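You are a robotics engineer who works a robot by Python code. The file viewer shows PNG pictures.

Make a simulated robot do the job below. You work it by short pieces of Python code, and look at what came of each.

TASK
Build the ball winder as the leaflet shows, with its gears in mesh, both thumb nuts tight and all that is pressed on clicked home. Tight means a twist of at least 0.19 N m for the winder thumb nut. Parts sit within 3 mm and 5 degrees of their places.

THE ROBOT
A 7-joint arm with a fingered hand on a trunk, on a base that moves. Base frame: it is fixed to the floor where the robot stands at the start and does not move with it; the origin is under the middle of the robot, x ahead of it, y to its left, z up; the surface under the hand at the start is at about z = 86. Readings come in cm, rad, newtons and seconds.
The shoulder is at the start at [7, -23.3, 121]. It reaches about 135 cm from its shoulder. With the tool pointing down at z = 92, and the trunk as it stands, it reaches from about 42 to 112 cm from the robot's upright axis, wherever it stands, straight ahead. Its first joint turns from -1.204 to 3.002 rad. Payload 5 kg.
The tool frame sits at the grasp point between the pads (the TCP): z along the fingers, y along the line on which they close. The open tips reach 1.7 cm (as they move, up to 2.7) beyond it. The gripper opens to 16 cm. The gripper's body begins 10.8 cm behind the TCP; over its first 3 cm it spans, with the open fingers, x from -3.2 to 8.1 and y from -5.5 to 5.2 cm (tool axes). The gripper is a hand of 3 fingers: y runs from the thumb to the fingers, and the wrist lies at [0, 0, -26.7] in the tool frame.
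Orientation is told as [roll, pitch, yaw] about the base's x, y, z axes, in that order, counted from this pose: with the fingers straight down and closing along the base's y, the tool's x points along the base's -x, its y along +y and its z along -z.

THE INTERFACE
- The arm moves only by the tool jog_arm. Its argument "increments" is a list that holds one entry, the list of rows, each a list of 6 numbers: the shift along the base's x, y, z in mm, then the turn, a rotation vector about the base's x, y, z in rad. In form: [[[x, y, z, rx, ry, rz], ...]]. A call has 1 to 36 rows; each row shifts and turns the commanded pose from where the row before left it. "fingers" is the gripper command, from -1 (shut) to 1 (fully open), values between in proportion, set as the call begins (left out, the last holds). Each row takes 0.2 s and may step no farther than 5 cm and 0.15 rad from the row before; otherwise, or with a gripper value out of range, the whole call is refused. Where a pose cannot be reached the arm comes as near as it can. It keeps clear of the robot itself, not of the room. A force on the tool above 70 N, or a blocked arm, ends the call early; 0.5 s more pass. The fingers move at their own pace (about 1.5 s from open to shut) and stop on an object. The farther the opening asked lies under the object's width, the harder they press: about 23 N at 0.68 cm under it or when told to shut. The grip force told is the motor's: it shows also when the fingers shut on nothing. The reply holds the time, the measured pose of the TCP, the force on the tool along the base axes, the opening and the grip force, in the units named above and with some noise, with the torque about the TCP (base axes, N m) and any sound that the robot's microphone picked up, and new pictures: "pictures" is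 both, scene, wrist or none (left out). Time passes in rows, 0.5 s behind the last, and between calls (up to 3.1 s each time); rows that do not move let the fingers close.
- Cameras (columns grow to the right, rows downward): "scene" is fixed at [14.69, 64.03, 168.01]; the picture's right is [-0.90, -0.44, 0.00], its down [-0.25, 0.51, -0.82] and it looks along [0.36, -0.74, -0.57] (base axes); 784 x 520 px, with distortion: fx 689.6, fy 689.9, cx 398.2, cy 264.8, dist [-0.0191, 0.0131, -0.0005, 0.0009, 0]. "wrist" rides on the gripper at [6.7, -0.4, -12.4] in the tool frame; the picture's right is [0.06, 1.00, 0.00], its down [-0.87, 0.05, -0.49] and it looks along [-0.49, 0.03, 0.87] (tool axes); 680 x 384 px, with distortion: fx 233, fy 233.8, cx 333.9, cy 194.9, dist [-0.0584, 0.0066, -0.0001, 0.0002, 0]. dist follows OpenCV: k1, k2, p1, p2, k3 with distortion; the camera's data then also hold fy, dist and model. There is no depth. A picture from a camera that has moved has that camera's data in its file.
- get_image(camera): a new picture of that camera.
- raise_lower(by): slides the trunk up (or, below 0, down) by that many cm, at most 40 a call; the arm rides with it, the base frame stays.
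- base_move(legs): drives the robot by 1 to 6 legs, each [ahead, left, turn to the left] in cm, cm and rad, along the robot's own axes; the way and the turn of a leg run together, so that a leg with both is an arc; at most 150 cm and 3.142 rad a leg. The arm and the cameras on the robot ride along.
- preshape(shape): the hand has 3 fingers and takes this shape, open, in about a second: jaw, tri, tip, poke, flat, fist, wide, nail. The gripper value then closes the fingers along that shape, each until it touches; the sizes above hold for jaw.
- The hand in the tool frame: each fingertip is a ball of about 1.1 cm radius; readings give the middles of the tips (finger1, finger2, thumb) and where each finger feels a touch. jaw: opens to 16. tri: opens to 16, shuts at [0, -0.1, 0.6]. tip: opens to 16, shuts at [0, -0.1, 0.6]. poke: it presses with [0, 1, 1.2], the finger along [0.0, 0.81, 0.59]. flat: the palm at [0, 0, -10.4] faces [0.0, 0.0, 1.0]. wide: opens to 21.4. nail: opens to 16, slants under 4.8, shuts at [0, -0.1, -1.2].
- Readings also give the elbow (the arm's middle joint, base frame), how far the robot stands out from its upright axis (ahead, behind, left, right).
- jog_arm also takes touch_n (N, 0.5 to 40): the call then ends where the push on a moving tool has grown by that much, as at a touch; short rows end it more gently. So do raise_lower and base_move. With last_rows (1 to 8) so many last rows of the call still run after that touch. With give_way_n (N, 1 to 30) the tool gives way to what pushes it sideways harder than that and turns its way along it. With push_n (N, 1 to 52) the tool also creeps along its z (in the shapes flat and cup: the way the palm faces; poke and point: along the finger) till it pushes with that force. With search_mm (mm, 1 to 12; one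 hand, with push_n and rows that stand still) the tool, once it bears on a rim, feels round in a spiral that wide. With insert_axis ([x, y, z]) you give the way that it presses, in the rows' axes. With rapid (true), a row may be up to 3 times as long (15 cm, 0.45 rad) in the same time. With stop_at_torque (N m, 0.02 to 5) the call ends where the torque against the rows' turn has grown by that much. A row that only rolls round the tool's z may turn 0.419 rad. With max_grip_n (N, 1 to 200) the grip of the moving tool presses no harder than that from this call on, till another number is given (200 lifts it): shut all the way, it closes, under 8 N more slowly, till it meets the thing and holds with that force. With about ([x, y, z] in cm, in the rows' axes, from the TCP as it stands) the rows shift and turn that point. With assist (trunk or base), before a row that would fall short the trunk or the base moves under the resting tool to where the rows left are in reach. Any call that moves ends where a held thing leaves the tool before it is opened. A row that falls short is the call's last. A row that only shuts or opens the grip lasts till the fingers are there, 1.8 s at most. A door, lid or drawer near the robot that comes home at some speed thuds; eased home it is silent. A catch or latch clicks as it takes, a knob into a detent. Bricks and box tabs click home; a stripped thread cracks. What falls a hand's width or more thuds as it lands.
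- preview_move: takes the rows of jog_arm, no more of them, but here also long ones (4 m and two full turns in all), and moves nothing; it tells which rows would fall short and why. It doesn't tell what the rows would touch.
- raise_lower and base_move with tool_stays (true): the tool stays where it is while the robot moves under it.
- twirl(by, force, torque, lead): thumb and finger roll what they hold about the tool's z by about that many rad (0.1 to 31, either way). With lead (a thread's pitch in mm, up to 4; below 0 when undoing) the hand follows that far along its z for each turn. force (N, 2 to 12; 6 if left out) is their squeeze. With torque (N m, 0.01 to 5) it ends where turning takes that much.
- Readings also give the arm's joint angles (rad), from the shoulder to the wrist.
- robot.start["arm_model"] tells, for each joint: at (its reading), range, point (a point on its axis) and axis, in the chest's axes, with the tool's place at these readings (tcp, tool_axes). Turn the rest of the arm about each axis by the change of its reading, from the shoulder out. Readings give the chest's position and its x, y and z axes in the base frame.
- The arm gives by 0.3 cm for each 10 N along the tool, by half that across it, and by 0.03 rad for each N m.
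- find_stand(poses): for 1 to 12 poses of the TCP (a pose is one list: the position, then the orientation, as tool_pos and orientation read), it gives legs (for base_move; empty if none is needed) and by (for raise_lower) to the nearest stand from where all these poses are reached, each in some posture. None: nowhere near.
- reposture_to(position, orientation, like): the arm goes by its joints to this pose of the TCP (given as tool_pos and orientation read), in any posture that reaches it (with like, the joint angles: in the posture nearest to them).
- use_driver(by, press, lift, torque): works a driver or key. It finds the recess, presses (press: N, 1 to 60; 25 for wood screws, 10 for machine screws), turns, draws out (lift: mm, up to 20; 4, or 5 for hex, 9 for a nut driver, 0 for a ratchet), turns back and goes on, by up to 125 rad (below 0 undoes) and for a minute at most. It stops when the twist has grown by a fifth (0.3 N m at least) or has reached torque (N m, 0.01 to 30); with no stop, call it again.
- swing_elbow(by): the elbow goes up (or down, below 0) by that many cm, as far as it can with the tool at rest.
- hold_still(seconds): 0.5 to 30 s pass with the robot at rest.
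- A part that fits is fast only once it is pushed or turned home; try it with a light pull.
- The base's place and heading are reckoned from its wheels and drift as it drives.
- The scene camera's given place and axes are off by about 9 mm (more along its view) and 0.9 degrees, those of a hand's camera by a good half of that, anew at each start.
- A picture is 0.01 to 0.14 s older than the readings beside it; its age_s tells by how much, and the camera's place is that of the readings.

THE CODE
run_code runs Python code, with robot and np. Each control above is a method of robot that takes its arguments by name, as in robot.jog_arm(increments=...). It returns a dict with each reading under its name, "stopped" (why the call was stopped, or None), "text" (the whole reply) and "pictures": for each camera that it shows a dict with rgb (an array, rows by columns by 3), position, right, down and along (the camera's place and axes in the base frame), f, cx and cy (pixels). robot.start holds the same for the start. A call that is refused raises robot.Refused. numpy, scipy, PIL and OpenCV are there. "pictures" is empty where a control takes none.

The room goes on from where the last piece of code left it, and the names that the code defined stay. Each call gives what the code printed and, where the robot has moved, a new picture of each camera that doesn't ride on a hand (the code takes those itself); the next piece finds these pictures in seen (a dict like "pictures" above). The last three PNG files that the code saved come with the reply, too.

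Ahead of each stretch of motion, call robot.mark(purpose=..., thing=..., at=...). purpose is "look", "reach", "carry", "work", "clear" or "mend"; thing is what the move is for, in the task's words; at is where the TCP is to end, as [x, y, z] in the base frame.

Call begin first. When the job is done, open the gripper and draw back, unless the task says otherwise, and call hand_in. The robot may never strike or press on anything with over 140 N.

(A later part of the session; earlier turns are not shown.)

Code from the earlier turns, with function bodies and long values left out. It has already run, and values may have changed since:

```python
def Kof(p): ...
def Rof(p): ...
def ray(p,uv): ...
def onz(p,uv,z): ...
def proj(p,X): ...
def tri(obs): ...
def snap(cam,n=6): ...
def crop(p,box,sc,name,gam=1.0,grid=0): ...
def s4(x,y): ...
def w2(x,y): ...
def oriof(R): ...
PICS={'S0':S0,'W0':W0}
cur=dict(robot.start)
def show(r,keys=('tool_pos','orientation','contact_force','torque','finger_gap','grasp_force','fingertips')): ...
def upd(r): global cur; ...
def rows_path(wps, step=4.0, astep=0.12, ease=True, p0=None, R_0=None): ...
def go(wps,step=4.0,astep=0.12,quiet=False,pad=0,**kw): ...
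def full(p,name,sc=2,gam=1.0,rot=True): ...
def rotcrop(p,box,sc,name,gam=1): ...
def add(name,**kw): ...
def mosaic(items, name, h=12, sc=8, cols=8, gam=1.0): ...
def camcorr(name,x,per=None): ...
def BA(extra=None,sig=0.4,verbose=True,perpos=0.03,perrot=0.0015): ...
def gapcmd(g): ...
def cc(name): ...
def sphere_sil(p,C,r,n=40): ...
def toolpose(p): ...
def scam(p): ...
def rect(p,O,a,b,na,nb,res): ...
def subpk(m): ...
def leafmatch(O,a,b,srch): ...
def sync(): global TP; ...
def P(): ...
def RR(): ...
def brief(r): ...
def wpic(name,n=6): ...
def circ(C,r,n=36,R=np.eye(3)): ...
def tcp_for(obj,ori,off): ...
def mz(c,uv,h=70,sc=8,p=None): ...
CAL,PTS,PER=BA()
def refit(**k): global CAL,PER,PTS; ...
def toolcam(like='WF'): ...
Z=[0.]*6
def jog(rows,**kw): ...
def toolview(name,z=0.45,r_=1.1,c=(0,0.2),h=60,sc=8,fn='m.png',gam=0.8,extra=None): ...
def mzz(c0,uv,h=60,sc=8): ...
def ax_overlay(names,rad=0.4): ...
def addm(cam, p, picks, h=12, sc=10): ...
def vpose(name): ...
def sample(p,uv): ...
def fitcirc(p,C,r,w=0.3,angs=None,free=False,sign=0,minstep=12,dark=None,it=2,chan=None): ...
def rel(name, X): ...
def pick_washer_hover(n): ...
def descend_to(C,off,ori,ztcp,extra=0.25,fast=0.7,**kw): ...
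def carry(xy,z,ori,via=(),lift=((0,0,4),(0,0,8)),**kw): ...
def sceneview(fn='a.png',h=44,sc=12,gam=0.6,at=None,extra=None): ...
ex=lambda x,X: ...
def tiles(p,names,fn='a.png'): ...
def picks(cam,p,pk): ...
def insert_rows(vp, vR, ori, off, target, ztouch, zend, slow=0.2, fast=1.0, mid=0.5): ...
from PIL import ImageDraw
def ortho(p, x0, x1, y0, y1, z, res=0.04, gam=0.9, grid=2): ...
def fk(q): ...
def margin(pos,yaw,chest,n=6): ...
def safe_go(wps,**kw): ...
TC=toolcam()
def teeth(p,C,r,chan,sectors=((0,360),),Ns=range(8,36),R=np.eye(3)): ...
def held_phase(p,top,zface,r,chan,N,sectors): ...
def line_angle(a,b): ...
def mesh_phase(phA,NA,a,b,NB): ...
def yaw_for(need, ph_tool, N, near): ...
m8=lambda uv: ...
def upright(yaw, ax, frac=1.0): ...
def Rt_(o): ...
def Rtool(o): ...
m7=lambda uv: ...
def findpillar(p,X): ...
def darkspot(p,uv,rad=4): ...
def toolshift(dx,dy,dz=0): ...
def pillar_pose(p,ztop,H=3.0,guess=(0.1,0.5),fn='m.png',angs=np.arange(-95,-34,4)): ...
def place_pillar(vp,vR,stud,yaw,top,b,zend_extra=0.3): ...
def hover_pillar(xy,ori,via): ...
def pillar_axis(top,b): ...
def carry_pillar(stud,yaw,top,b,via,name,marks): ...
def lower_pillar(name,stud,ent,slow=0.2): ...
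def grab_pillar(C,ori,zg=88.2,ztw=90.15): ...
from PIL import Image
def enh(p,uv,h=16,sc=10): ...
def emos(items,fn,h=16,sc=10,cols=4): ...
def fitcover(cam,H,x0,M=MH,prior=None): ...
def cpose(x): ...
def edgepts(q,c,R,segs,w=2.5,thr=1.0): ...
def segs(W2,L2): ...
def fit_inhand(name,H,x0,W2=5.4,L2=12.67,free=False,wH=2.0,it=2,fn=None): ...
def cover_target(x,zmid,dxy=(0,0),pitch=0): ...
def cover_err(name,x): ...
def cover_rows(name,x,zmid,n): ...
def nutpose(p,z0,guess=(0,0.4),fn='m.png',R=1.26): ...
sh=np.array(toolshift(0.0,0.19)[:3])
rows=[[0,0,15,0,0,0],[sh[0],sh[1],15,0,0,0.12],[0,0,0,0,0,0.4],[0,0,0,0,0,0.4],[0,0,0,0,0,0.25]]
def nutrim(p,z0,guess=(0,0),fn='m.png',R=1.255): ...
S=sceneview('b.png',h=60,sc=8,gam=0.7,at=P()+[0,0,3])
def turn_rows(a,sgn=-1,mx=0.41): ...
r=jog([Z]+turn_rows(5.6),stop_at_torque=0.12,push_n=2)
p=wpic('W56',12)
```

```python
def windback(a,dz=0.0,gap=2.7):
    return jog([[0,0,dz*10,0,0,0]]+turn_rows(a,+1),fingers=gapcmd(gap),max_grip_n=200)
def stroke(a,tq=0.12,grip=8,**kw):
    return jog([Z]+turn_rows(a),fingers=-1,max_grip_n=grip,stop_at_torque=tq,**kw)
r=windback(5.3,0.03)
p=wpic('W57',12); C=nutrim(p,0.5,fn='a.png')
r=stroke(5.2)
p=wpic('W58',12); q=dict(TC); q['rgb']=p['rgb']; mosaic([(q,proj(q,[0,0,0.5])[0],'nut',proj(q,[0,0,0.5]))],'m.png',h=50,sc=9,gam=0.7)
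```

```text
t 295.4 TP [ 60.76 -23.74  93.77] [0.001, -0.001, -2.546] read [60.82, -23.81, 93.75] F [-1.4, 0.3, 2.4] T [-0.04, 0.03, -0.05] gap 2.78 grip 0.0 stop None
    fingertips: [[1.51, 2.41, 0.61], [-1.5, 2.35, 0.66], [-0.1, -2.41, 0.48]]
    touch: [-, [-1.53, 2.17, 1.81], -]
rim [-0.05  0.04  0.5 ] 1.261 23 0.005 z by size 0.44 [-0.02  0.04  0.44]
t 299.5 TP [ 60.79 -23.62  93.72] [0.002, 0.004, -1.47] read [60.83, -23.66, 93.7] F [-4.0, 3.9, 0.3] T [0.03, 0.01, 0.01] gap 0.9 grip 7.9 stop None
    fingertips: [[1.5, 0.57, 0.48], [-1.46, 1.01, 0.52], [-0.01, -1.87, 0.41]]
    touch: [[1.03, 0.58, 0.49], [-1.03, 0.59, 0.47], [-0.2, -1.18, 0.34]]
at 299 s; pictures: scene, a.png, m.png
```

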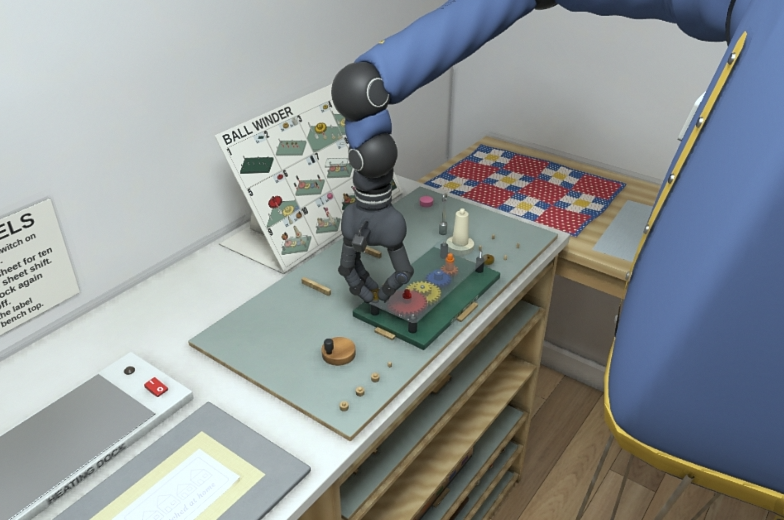

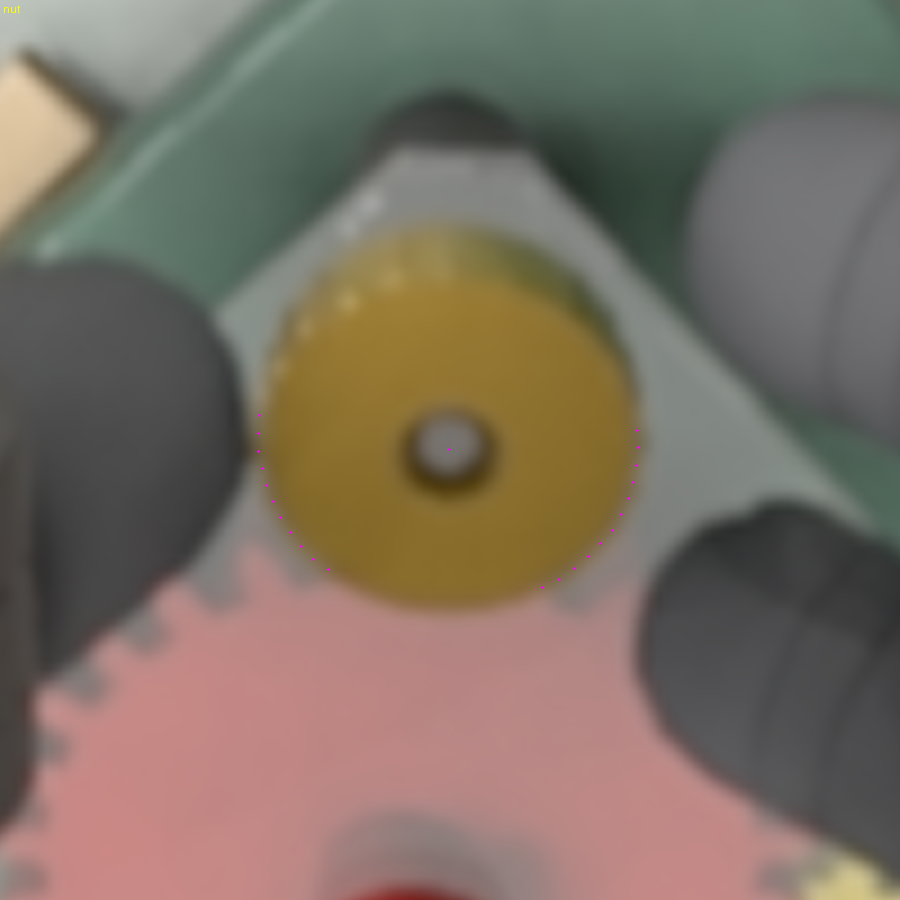

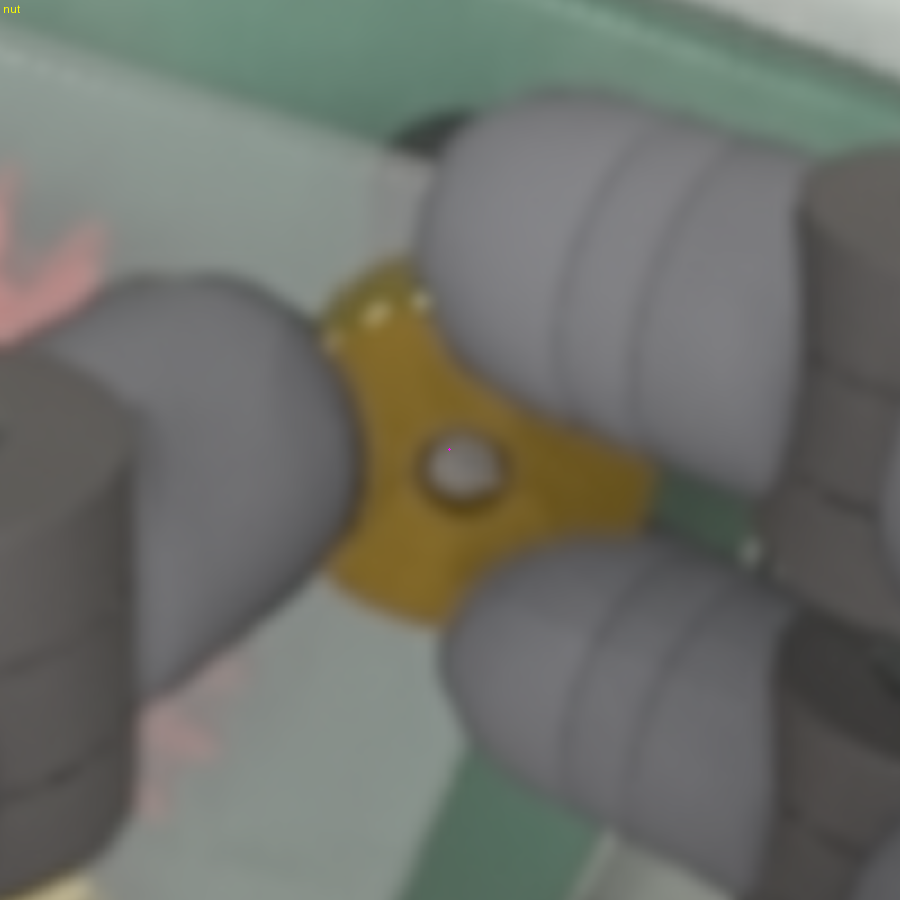

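```python
r=windback(5.1,0.12,gap=2.8)
p=wpic('W59',12); C=nutrim(p,0.6,fn='a.png')
r=jog([toolshift(C[0]*0.7,C[1]*0.7,0.05)]+turn_rows(5.0,mx=0.3),fingers=-1,max_grip_n=6.5,stop_at_torque=0.09) if False else None
print(C,cur.get("joints allow a turn about the tool's z of"))
```

```text
t 303.2 TP [ 60.91 -23.81  93.76] [0.0, 0.0, -2.65] read [60.88, -23.87, 93.74] F [0.5, -0.1, 0.9] T [-0.01, 0.02, -0.04] gap 2.83 grip 0.1 stop None
    fingertips: [[1.48, 2.52, 0.68], [-1.53, 2.46, 0.62], [0.03, -2.62, 0.53]]
    touch: [-, [-1.59, 2.38, 1.85], -]
rim [-0.1   0.03  0.6 ] 1.254 23 0.007 z by size 0.61 [-0.11  0.04  0.61]
[-0.1   0.03  0.6 ] [5.411, -0.698]
at 303 s; pictures: scene, a.png
```

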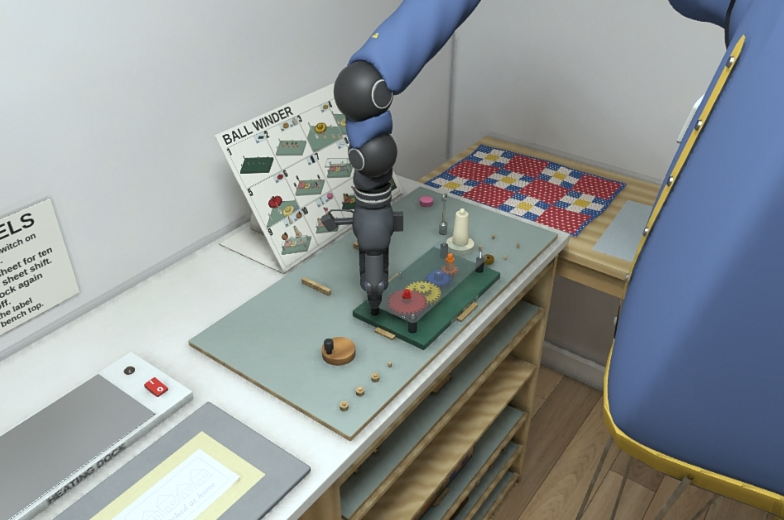

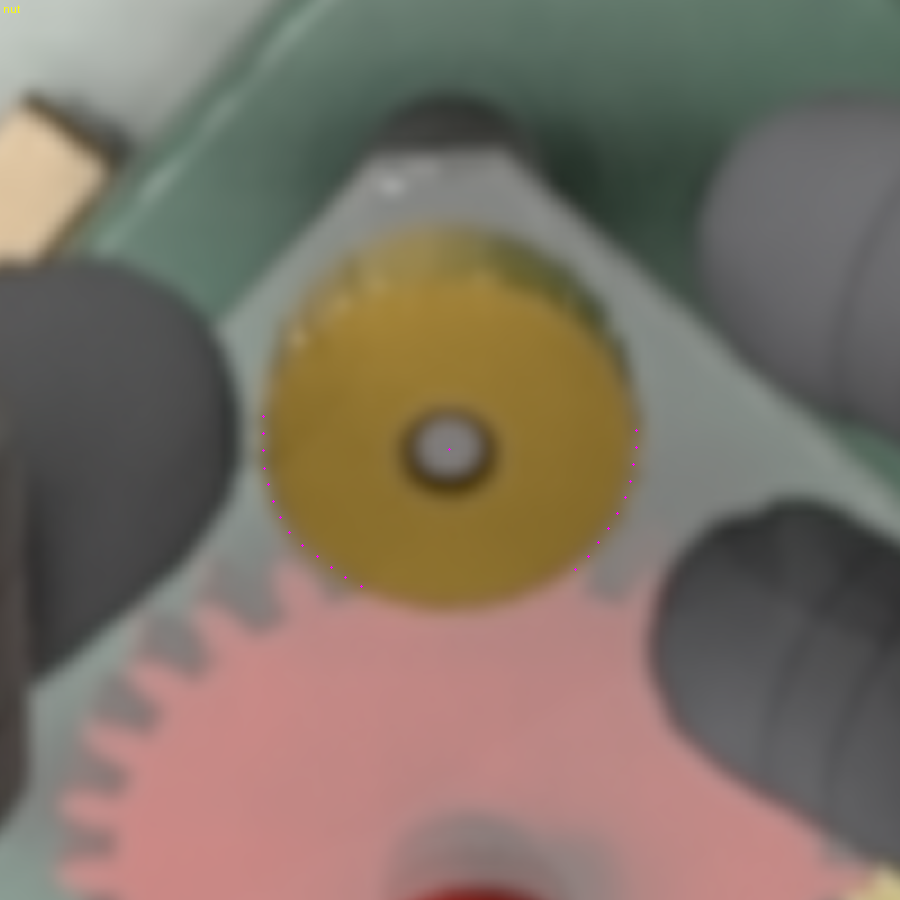

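```python
r=jog([toolshift(-0.07,0.0,-0.04),Z]+turn_rows(5.0,mx=0.3),fingers=-1,max_grip_n=6.5,stop_at_torque=0.09)
print(cur.get("joints allow a turn about the tool's z of"))
def nutview(name,z=0.55,fn='m.png'):
    p=wpic(name,10); q=dict(TC); q['rgb']=p['rgb']; mosaic([(q,proj(q,[0,0,z])[0],'nut',proj(q,[0,0,z]))],fn,h=50,sc=9,gam=0.7); return p
nutview('W60');
```

```text
t 308.2 TP [ 60.6  -23.82  94.06] [0.003, 0.006, -1.366] read [60.75, -23.84, 93.85] F [1.5, 3.6, 0.4] T [0.05, 0.02, 0.04] gap 1.47 grip 6.9 stop None
    fingertips: [[1.5, 1.35, 0.62], [-1.46, 1.41, 0.61], [0.04, -2.11, 0.42]]
    touch: [[0.9, 0.8, 0.66], [-0.88, 0.81, 0.67], [-0.01, -1.09, 0.67]]
[0.349, -5.585]
at 308 s; pictures: scene, m.png
```

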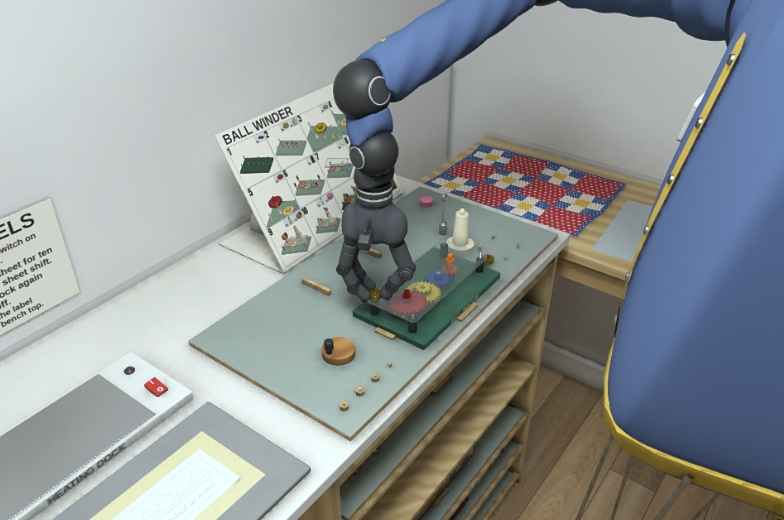

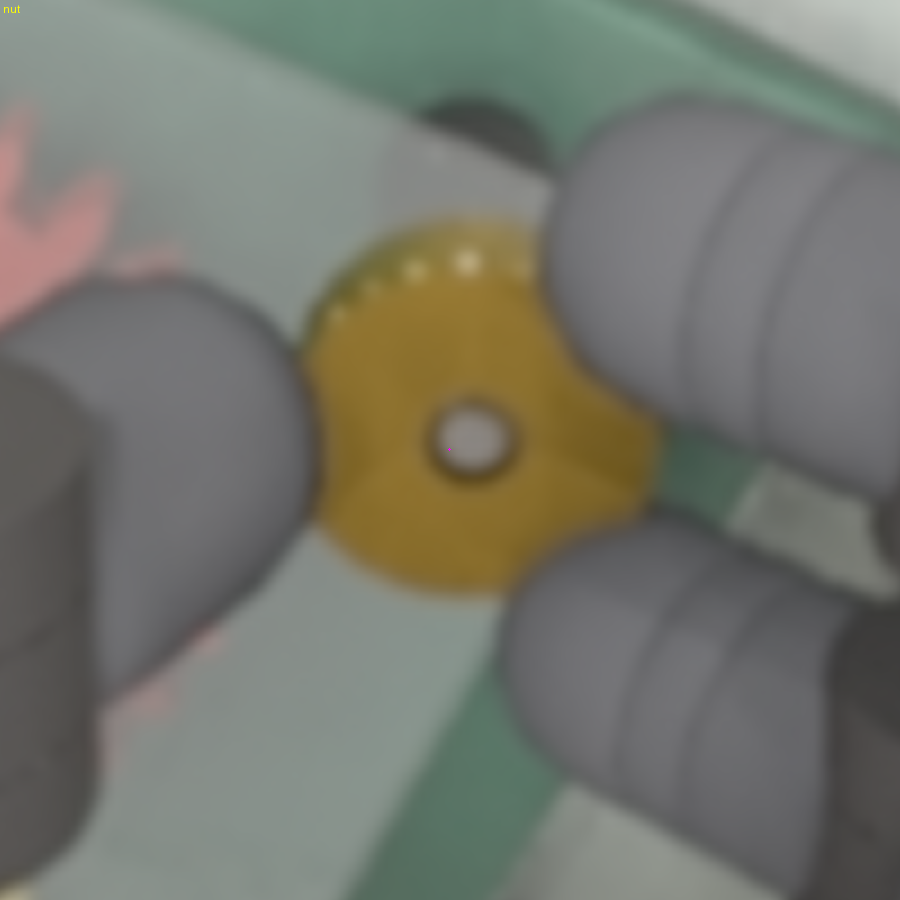

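```python
r=windback(5.0,0.0,gap=2.8)
p=wpic('W61',12); C=nutrim(p,0.65,fn='a.png')
r=jog([toolshift(0.7*C[0],0.7*(C[1]-0.05),0.0),Z]+turn_rows(5.0,mx=0.3),fingers=-1,max_grip_n=7,stop_at_torque=0.09)
print(cur.get("joints allow a turn about the tool's z of"))
nutview('W62');
```

```text
t 312.6 TP [ 60.84 -23.84  93.9 ] [0.001, 0.003, -2.647] read [60.69, -23.97, 93.94] F [0.5, 0.0, -0.1] T [0.01, 0.0, 0.02] gap 2.93 grip 0.0 stop None
    fingertips: [[1.45, 2.52, 0.65], [-1.5, 2.33, 0.61], [-0.06, -2.54, 0.36]]
rim [ 0.12 -0.02  0.65] 1.235 23 0.005 z by size 0.85 [ 0.01 -0.01  0.85]
t 317.6 TP [ 60.96 -23.88  93.85] [0.005, 0.005, -1.364] read [60.92, -23.87, 93.77] F [2.5, -1.6, 1.1] T [0.0, 0.02, 0.01] gap 1.62 grip 7.0 stop None
    fingertips: [[1.5, 1.43, 0.53], [-1.48, 1.19, 0.63], [0.01, -2.22, 0.44]]
    touch: [[0.94, 0.8, 0.61], [-1.03, 0.63, 0.59], [0.14, -1.22, 0.64]]
[0.349, -5.585]
at 318 s; pictures: scene, a.png, m.png
```

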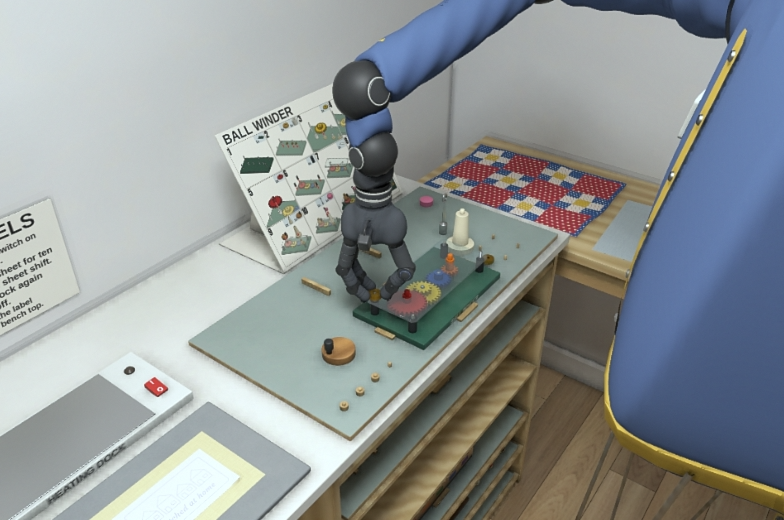

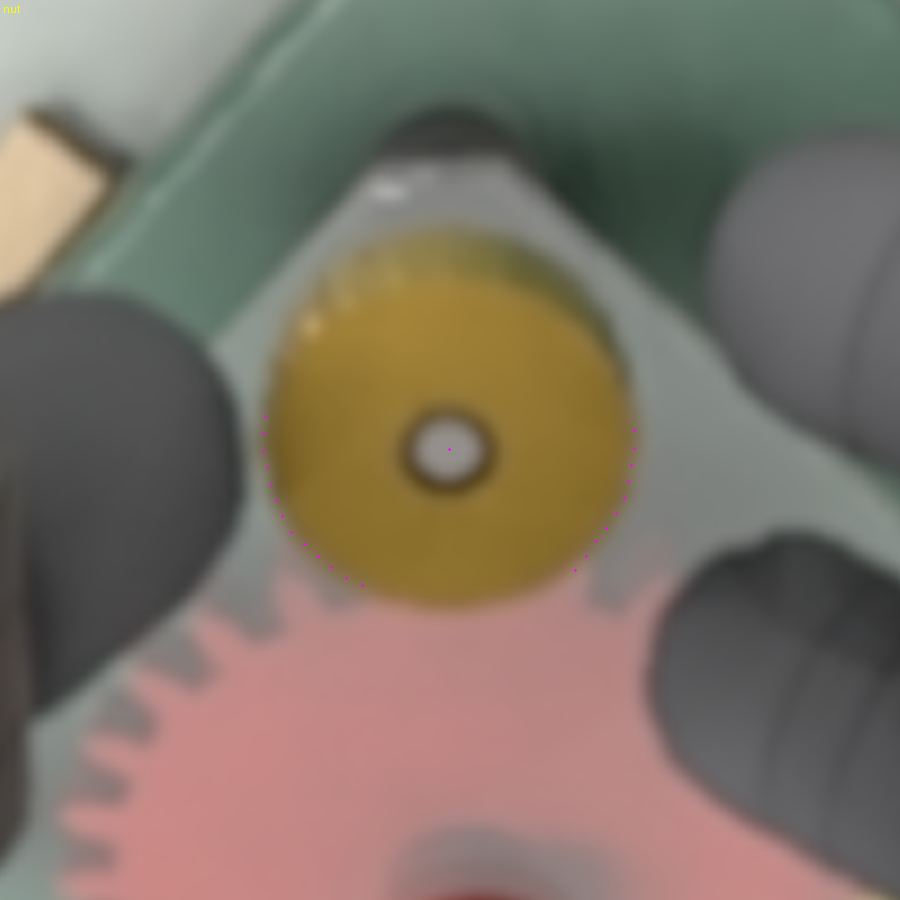

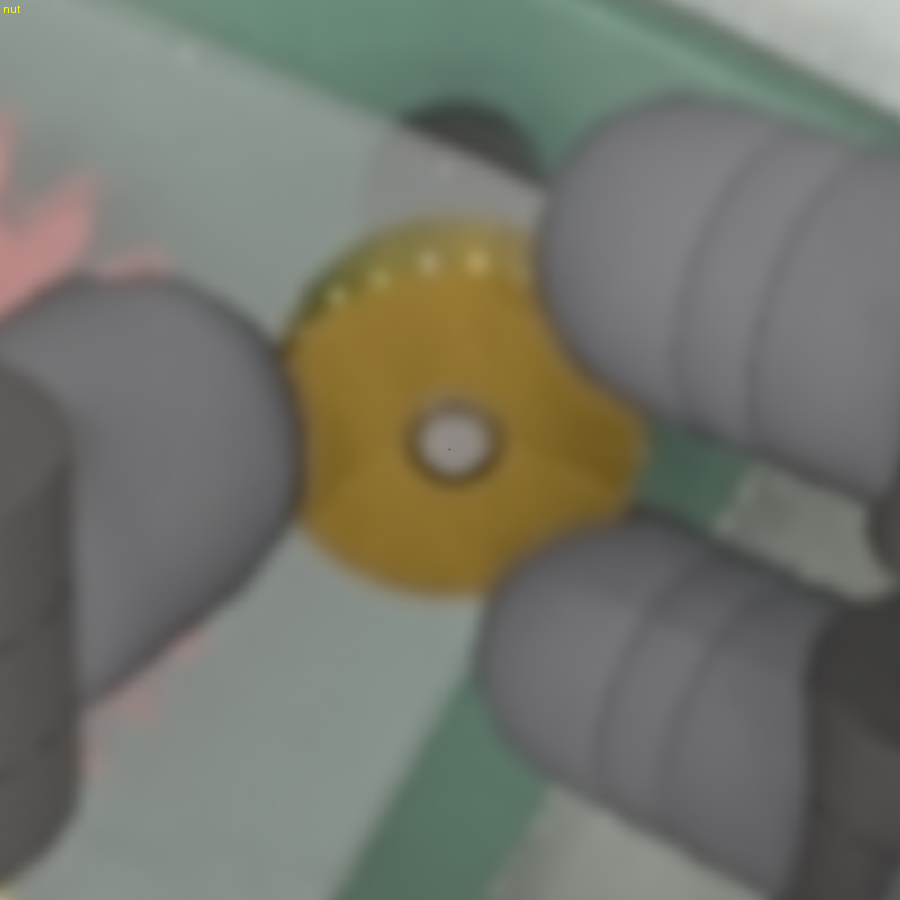

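```python
r=windback(5.0,0.0,gap=2.8)
p=wpic('W63',12); C=nutrim(p,0.7,fn='a.png')
r=jog([toolshift(0.6*C[0],0.6*(C[1]-0.05),0.0),Z]+turn_rows(5.0,mx=0.33),fingers=-1,max_grip_n=7,stop_at_torque=0.09)
print(cur.get("joints allow a turn about the tool's z of"))
nutview('W64');
```

```text
t 322.0 TP [ 60.7  -23.55  93.9 ] [0.004, -0.001, -2.641] read [60.71, -23.76, 93.83] F [-0.2, -0.2, -0.5] T [-0.01, -0.01, 0.01] gap 2.8 grip 0.1 stop None
    fingertips: [[1.51, 2.42, 0.58], [-1.48, 2.45, 0.66], [0.04, -2.61, 0.5]]
rim [0.04 0.14 0.7 ] 1.24 23 0.003 z by size 0.85 [-0.05  0.15  0.85]
t 326.9 TP [ 60.86 -23.76  93.88] [0.002, -0.0, -1.364] read [60.85, -23.76, 93.89] F [-0.6, 1.3, 2.2] T [0.03, 0.06, 0.04] gap 1.49 grip 7.1 stop None
    fingertips: [[1.52, 1.15, 0.61], [-1.47, 1.28, 0.5], [-0.03, -2.11, 0.41]]
    touch: [[0.89, 0.66, 0.8], [-1.01, 0.7, 0.77], [0.03, -1.15, 0.74]]
[0.349, -5.585]
at 327 s; pictures: scene, a.png, m.png
```

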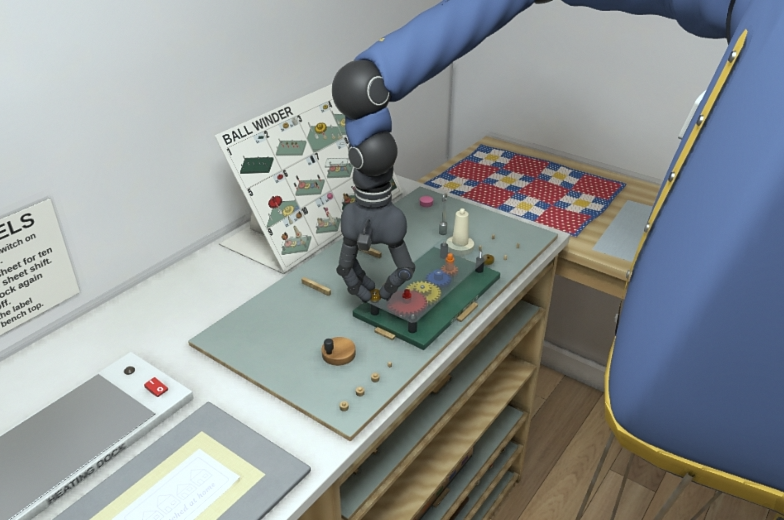

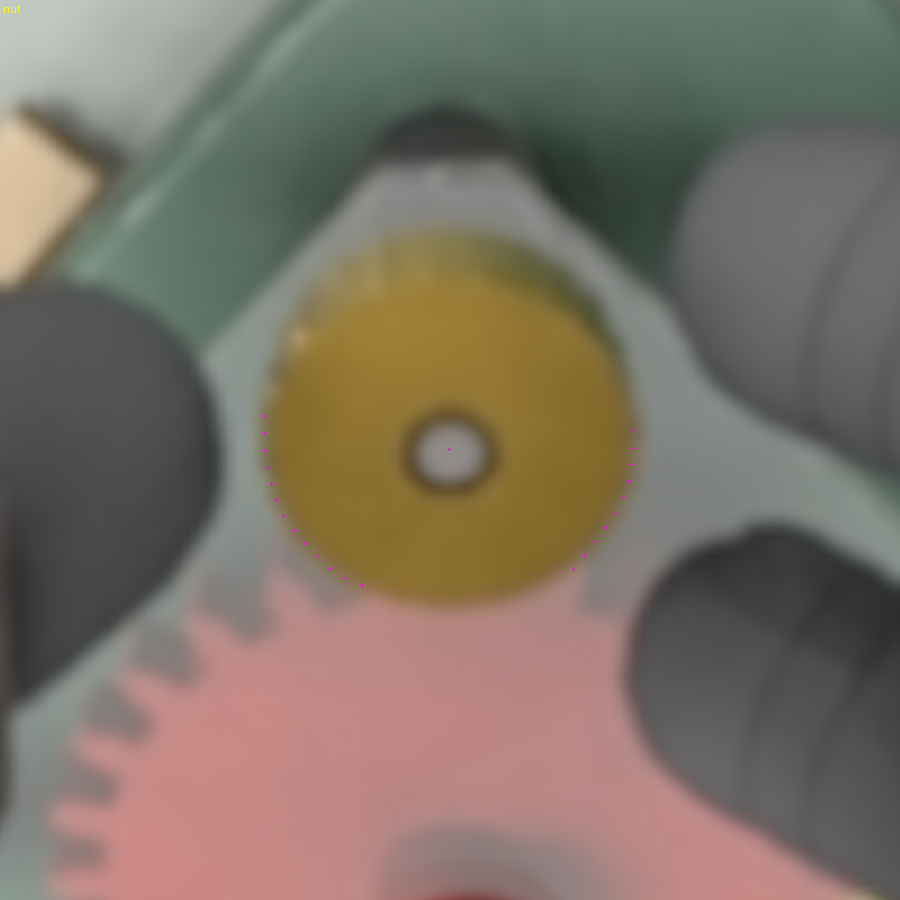

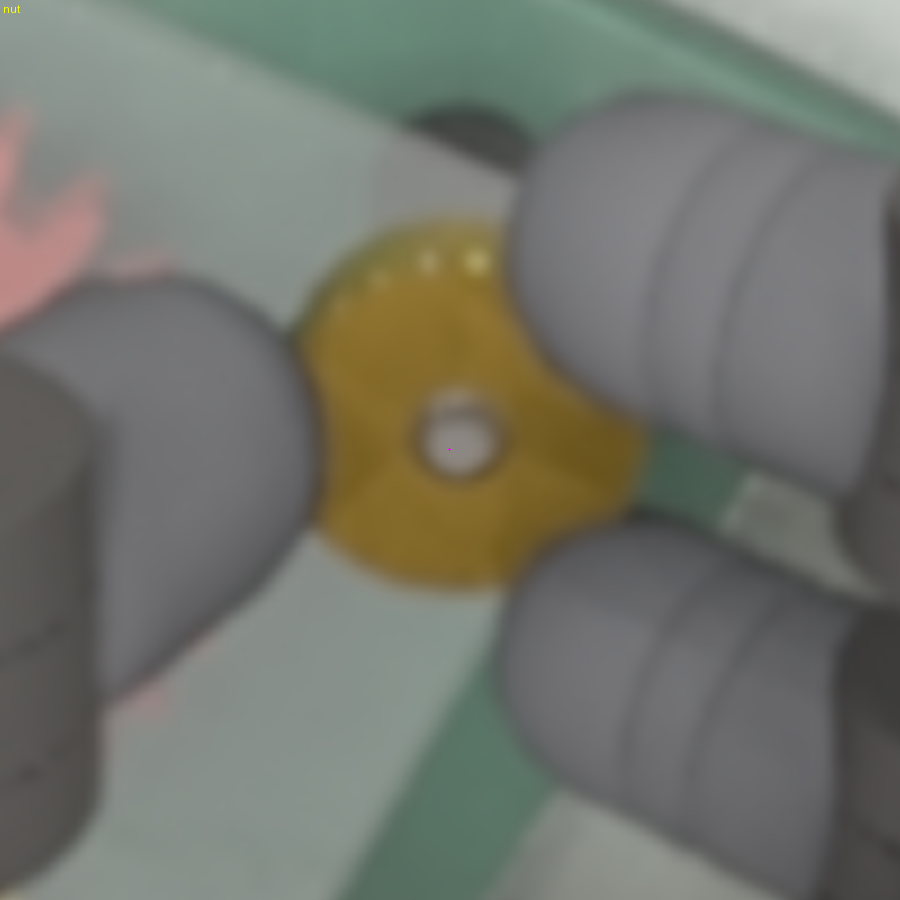

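```python
r=windback(5.0,0.0,gap=2.8)
p=wpic('W65',12); C=nutrim(p,0.75,fn='a.png')
r=jog([toolshift(0.6*C[0],0.6*(C[1]-0.05),0.08),Z]+turn_rows(5.0,mx=0.33),fingers=-1,max_grip_n=7,stop_at_torque=0.09)
print(cur.get("joints allow a turn about the tool's z of"))
nutview('W66');
```

```text
t 331.3 TP [ 60.96 -23.77  93.99] [0.001, 0.001, -2.641] read [61.0, -23.88, 93.92] F [0.3, 0.8, 0.5] T [0.02, 0.02, 0.01] gap 2.63 grip 0.0 stop None
    fingertips: [[1.47, 2.55, 0.73], [-1.51, 2.4, 0.66], [0.04, -2.55, 0.43]]
rim [-0.01  0.05  0.75] 1.221 23 0.007 z by size 1.1 [-0.2   0.06  1.1 ]
t 337.0 TP [ 60.79 -23.62  94.08] [0.004, 0.015, -0.982] read [60.67, -23.79, 94.1] F [-0.2, 0.9, 3.4] T [0.03, 0.01, -0.01] gap 1.36 grip 5.0 stop stopped in row 18: the torque grew by the amount asked; the commanded pose is now the measured one
    fingertips: [[1.47, 0.95, 0.53], [-1.46, 1.47, 0.63], [-0.01, -1.87, 0.46]]
    touch: [[0.91, 0.47, 0.97], [-1.02, 0.83, 1.02], [0.09, -1.04, 0.89]]
    stopped in row 18: the torque grew by the amount asked; the commanded pose is now the measured one
[0.873, -5.236]
at 337 s; pictures: scene, a.png, m.png
```

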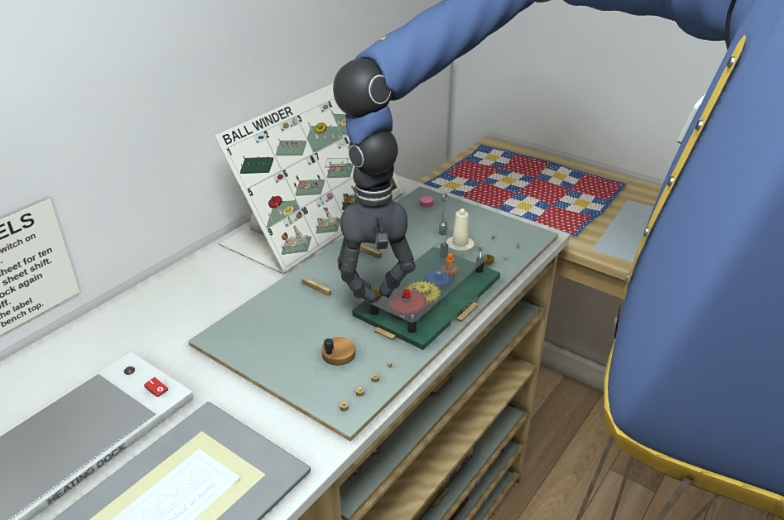

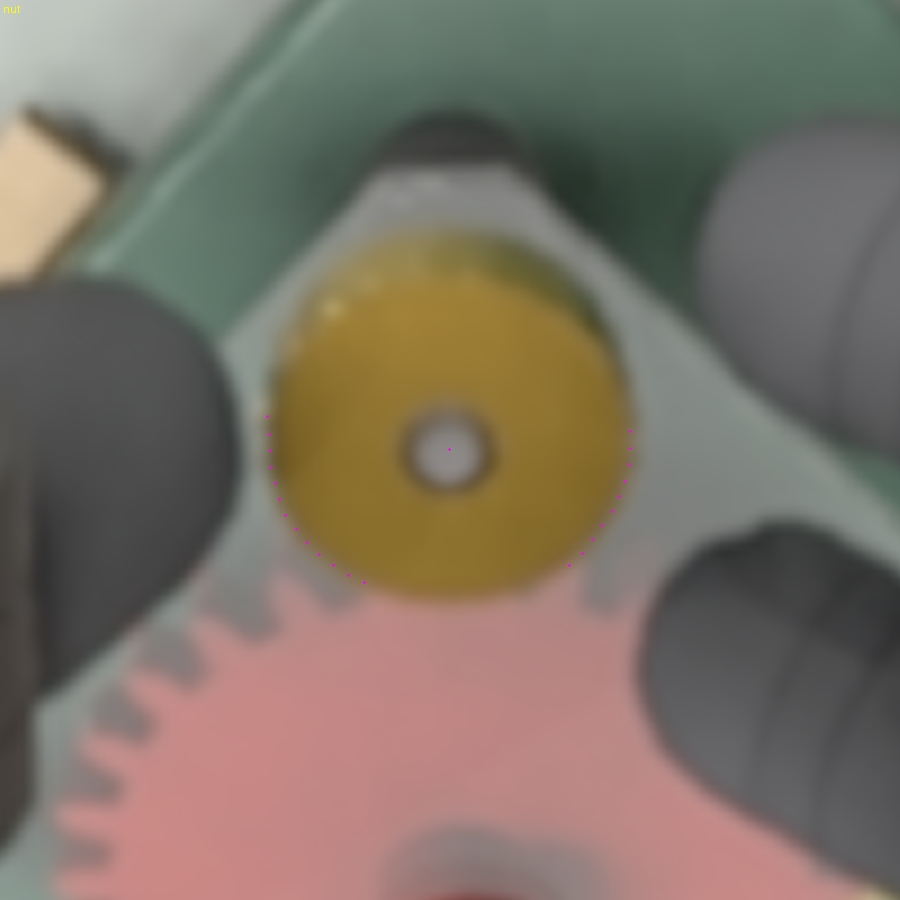

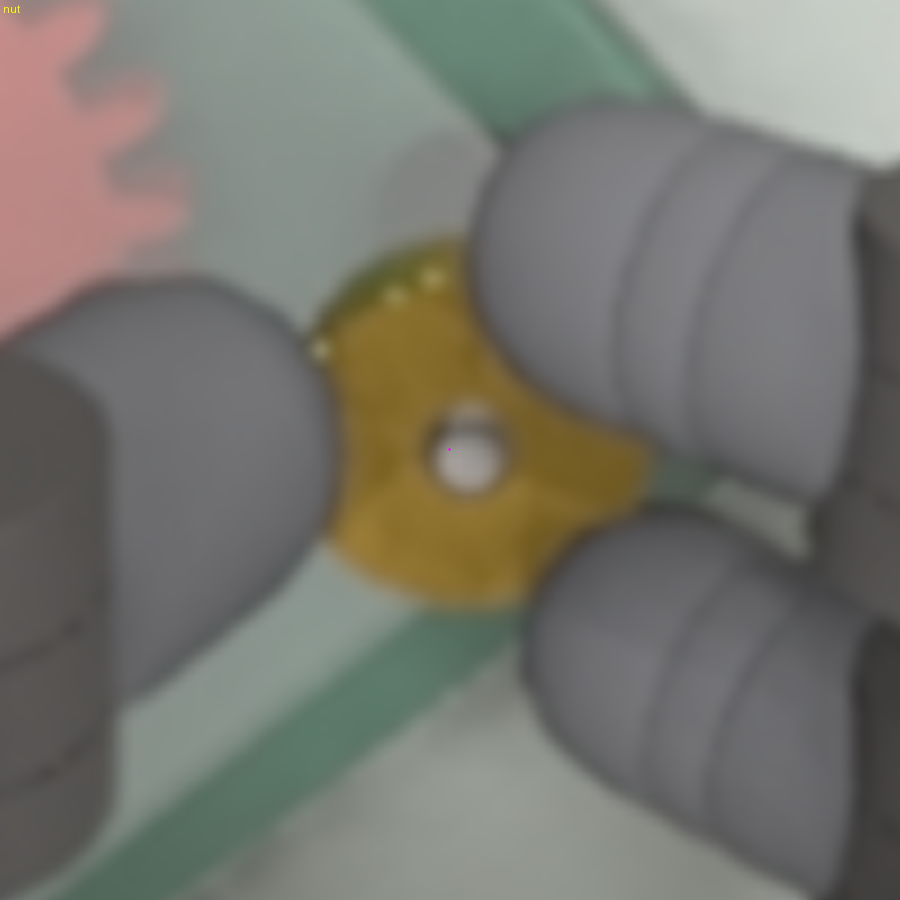

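```python
r=jog([[0,0,0,0,0,0],[0,0,-1.5,0,-0.01,0.14],[0,0,-1.5,0,0,0.14],[0,0,-1.5,0,0,0],[0,0,-1.2,0,0,0],[0,0,-1.0,0,0,0]],fingers=gapcmd(2.8),max_grip_n=200,touch_n=2.5)
p=wpic('W67',12); C=nutrim(p,0.5,fn='a.png')
print(cur.get("joints allow a turn about the tool's z of"))
```

```text
t 339.2 TP [ 60.66 -23.81  93.84] [0.006, 0.007, -0.698] read [60.72, -23.67, 93.74] F [-4.2, -0.5, 18.7] T [-0.47, 0.49, -0.08] gap 2.9 grip 0.1 stop None
    fingertips: [[1.4, 2.5, 0.66], [-1.54, 2.52, 0.61], [-0.01, -2.58, 0.54]]
rim [-0.25  0.15  0.5 ] 1.245 34 0.004 z by size 0.59 [-0.31  0.16  0.59]
[1.047, -4.887]
at 339 s; pictures: scene, a.png
```

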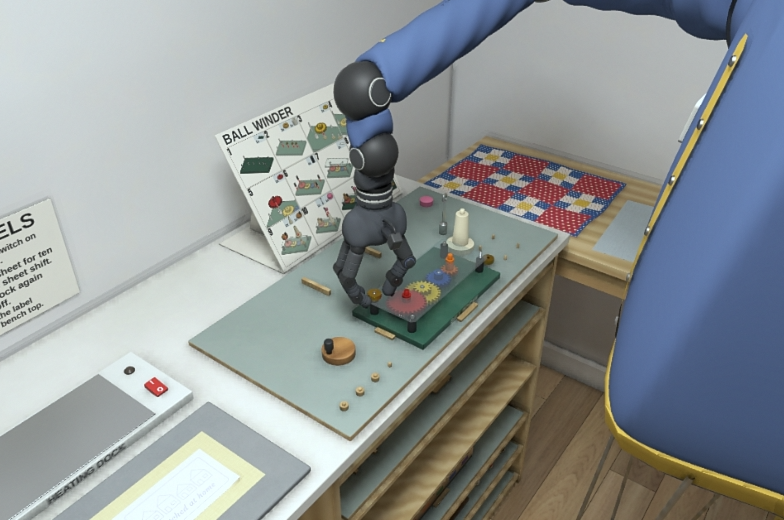

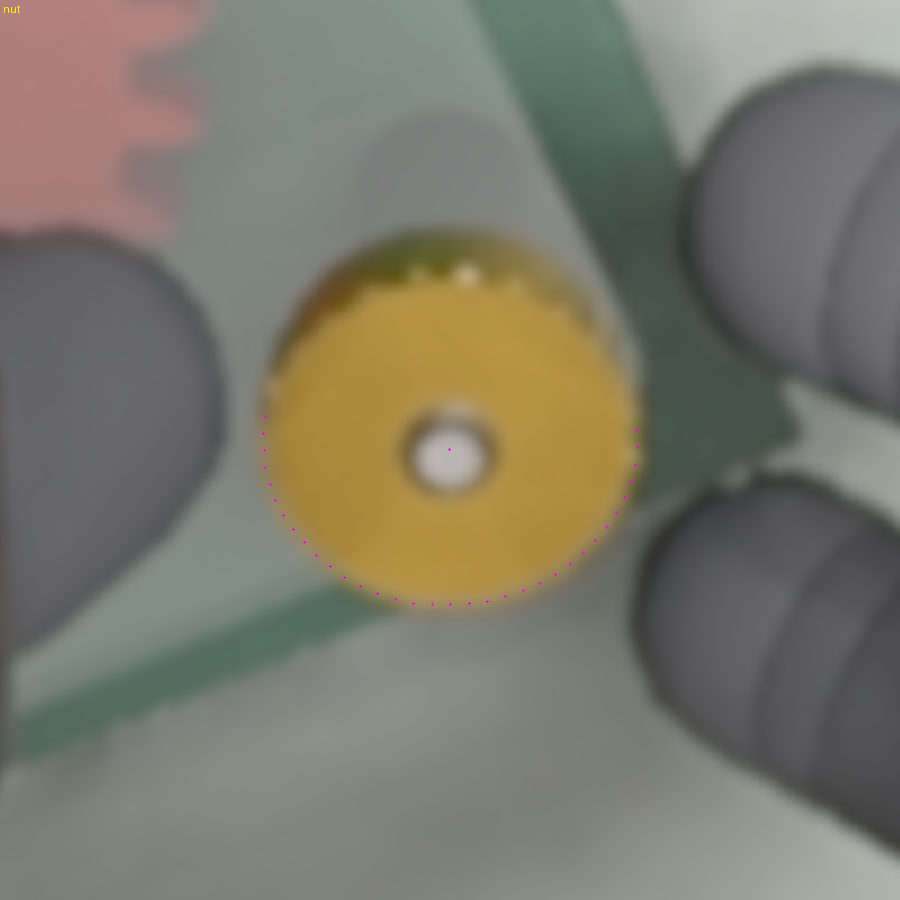

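```python
S=scam(snap('scene',12)); PICS['S3']=S; tp,Rt=sync(); tp=(tp+np.array(cur['tool_pos']))/2
def planeview(S,tp,Rt,x,fn,res=0.02):
    im=rect(S,tp+Rt@np.array([x,-10,-13.]),Rt[:,1],Rt[:,2],int(20/res),int(16/res),res)
    im=Image.fromarray(np.clip(255*(np.clip(im,0,255)/255)**0.7,0,255).astype(np.uint8)); d=ImageDraw.Draw(im)
    for y in range(-10,10):
        for z in range(-13,3):
            u,v=(y+10)/res,(z+13)/res; d.ellipse([u-1,v-1,u+1,v+1],fill=(255,0,255))
        d.text(((y+10)/res-4,2),str(y),fill=(255,0,0))
    for z in range(-13,3): d.text((2,(z+13)/res-4),str(z),fill=(255,0,0))
    im.save(fn)
planeview(S,tp,Rt,0,'a.png')
q=cc('W34'); print(q['position'],PTS['nut2'])
ortho(q,40,68,-62,-42,87.25,res=0.025,gam=0.9).save('b.png')
Image.fromarray(np.clip(q['rgb'],0,255).astype(np.uint8)).resize((1360,768),Image.BICUBIC).save('m.png')
```

```text
[ 57.6  -51.79 103.84] [ 48.6  -50.22  88.58]
at 339 s; pictures: a.png, b.png, m.png
```

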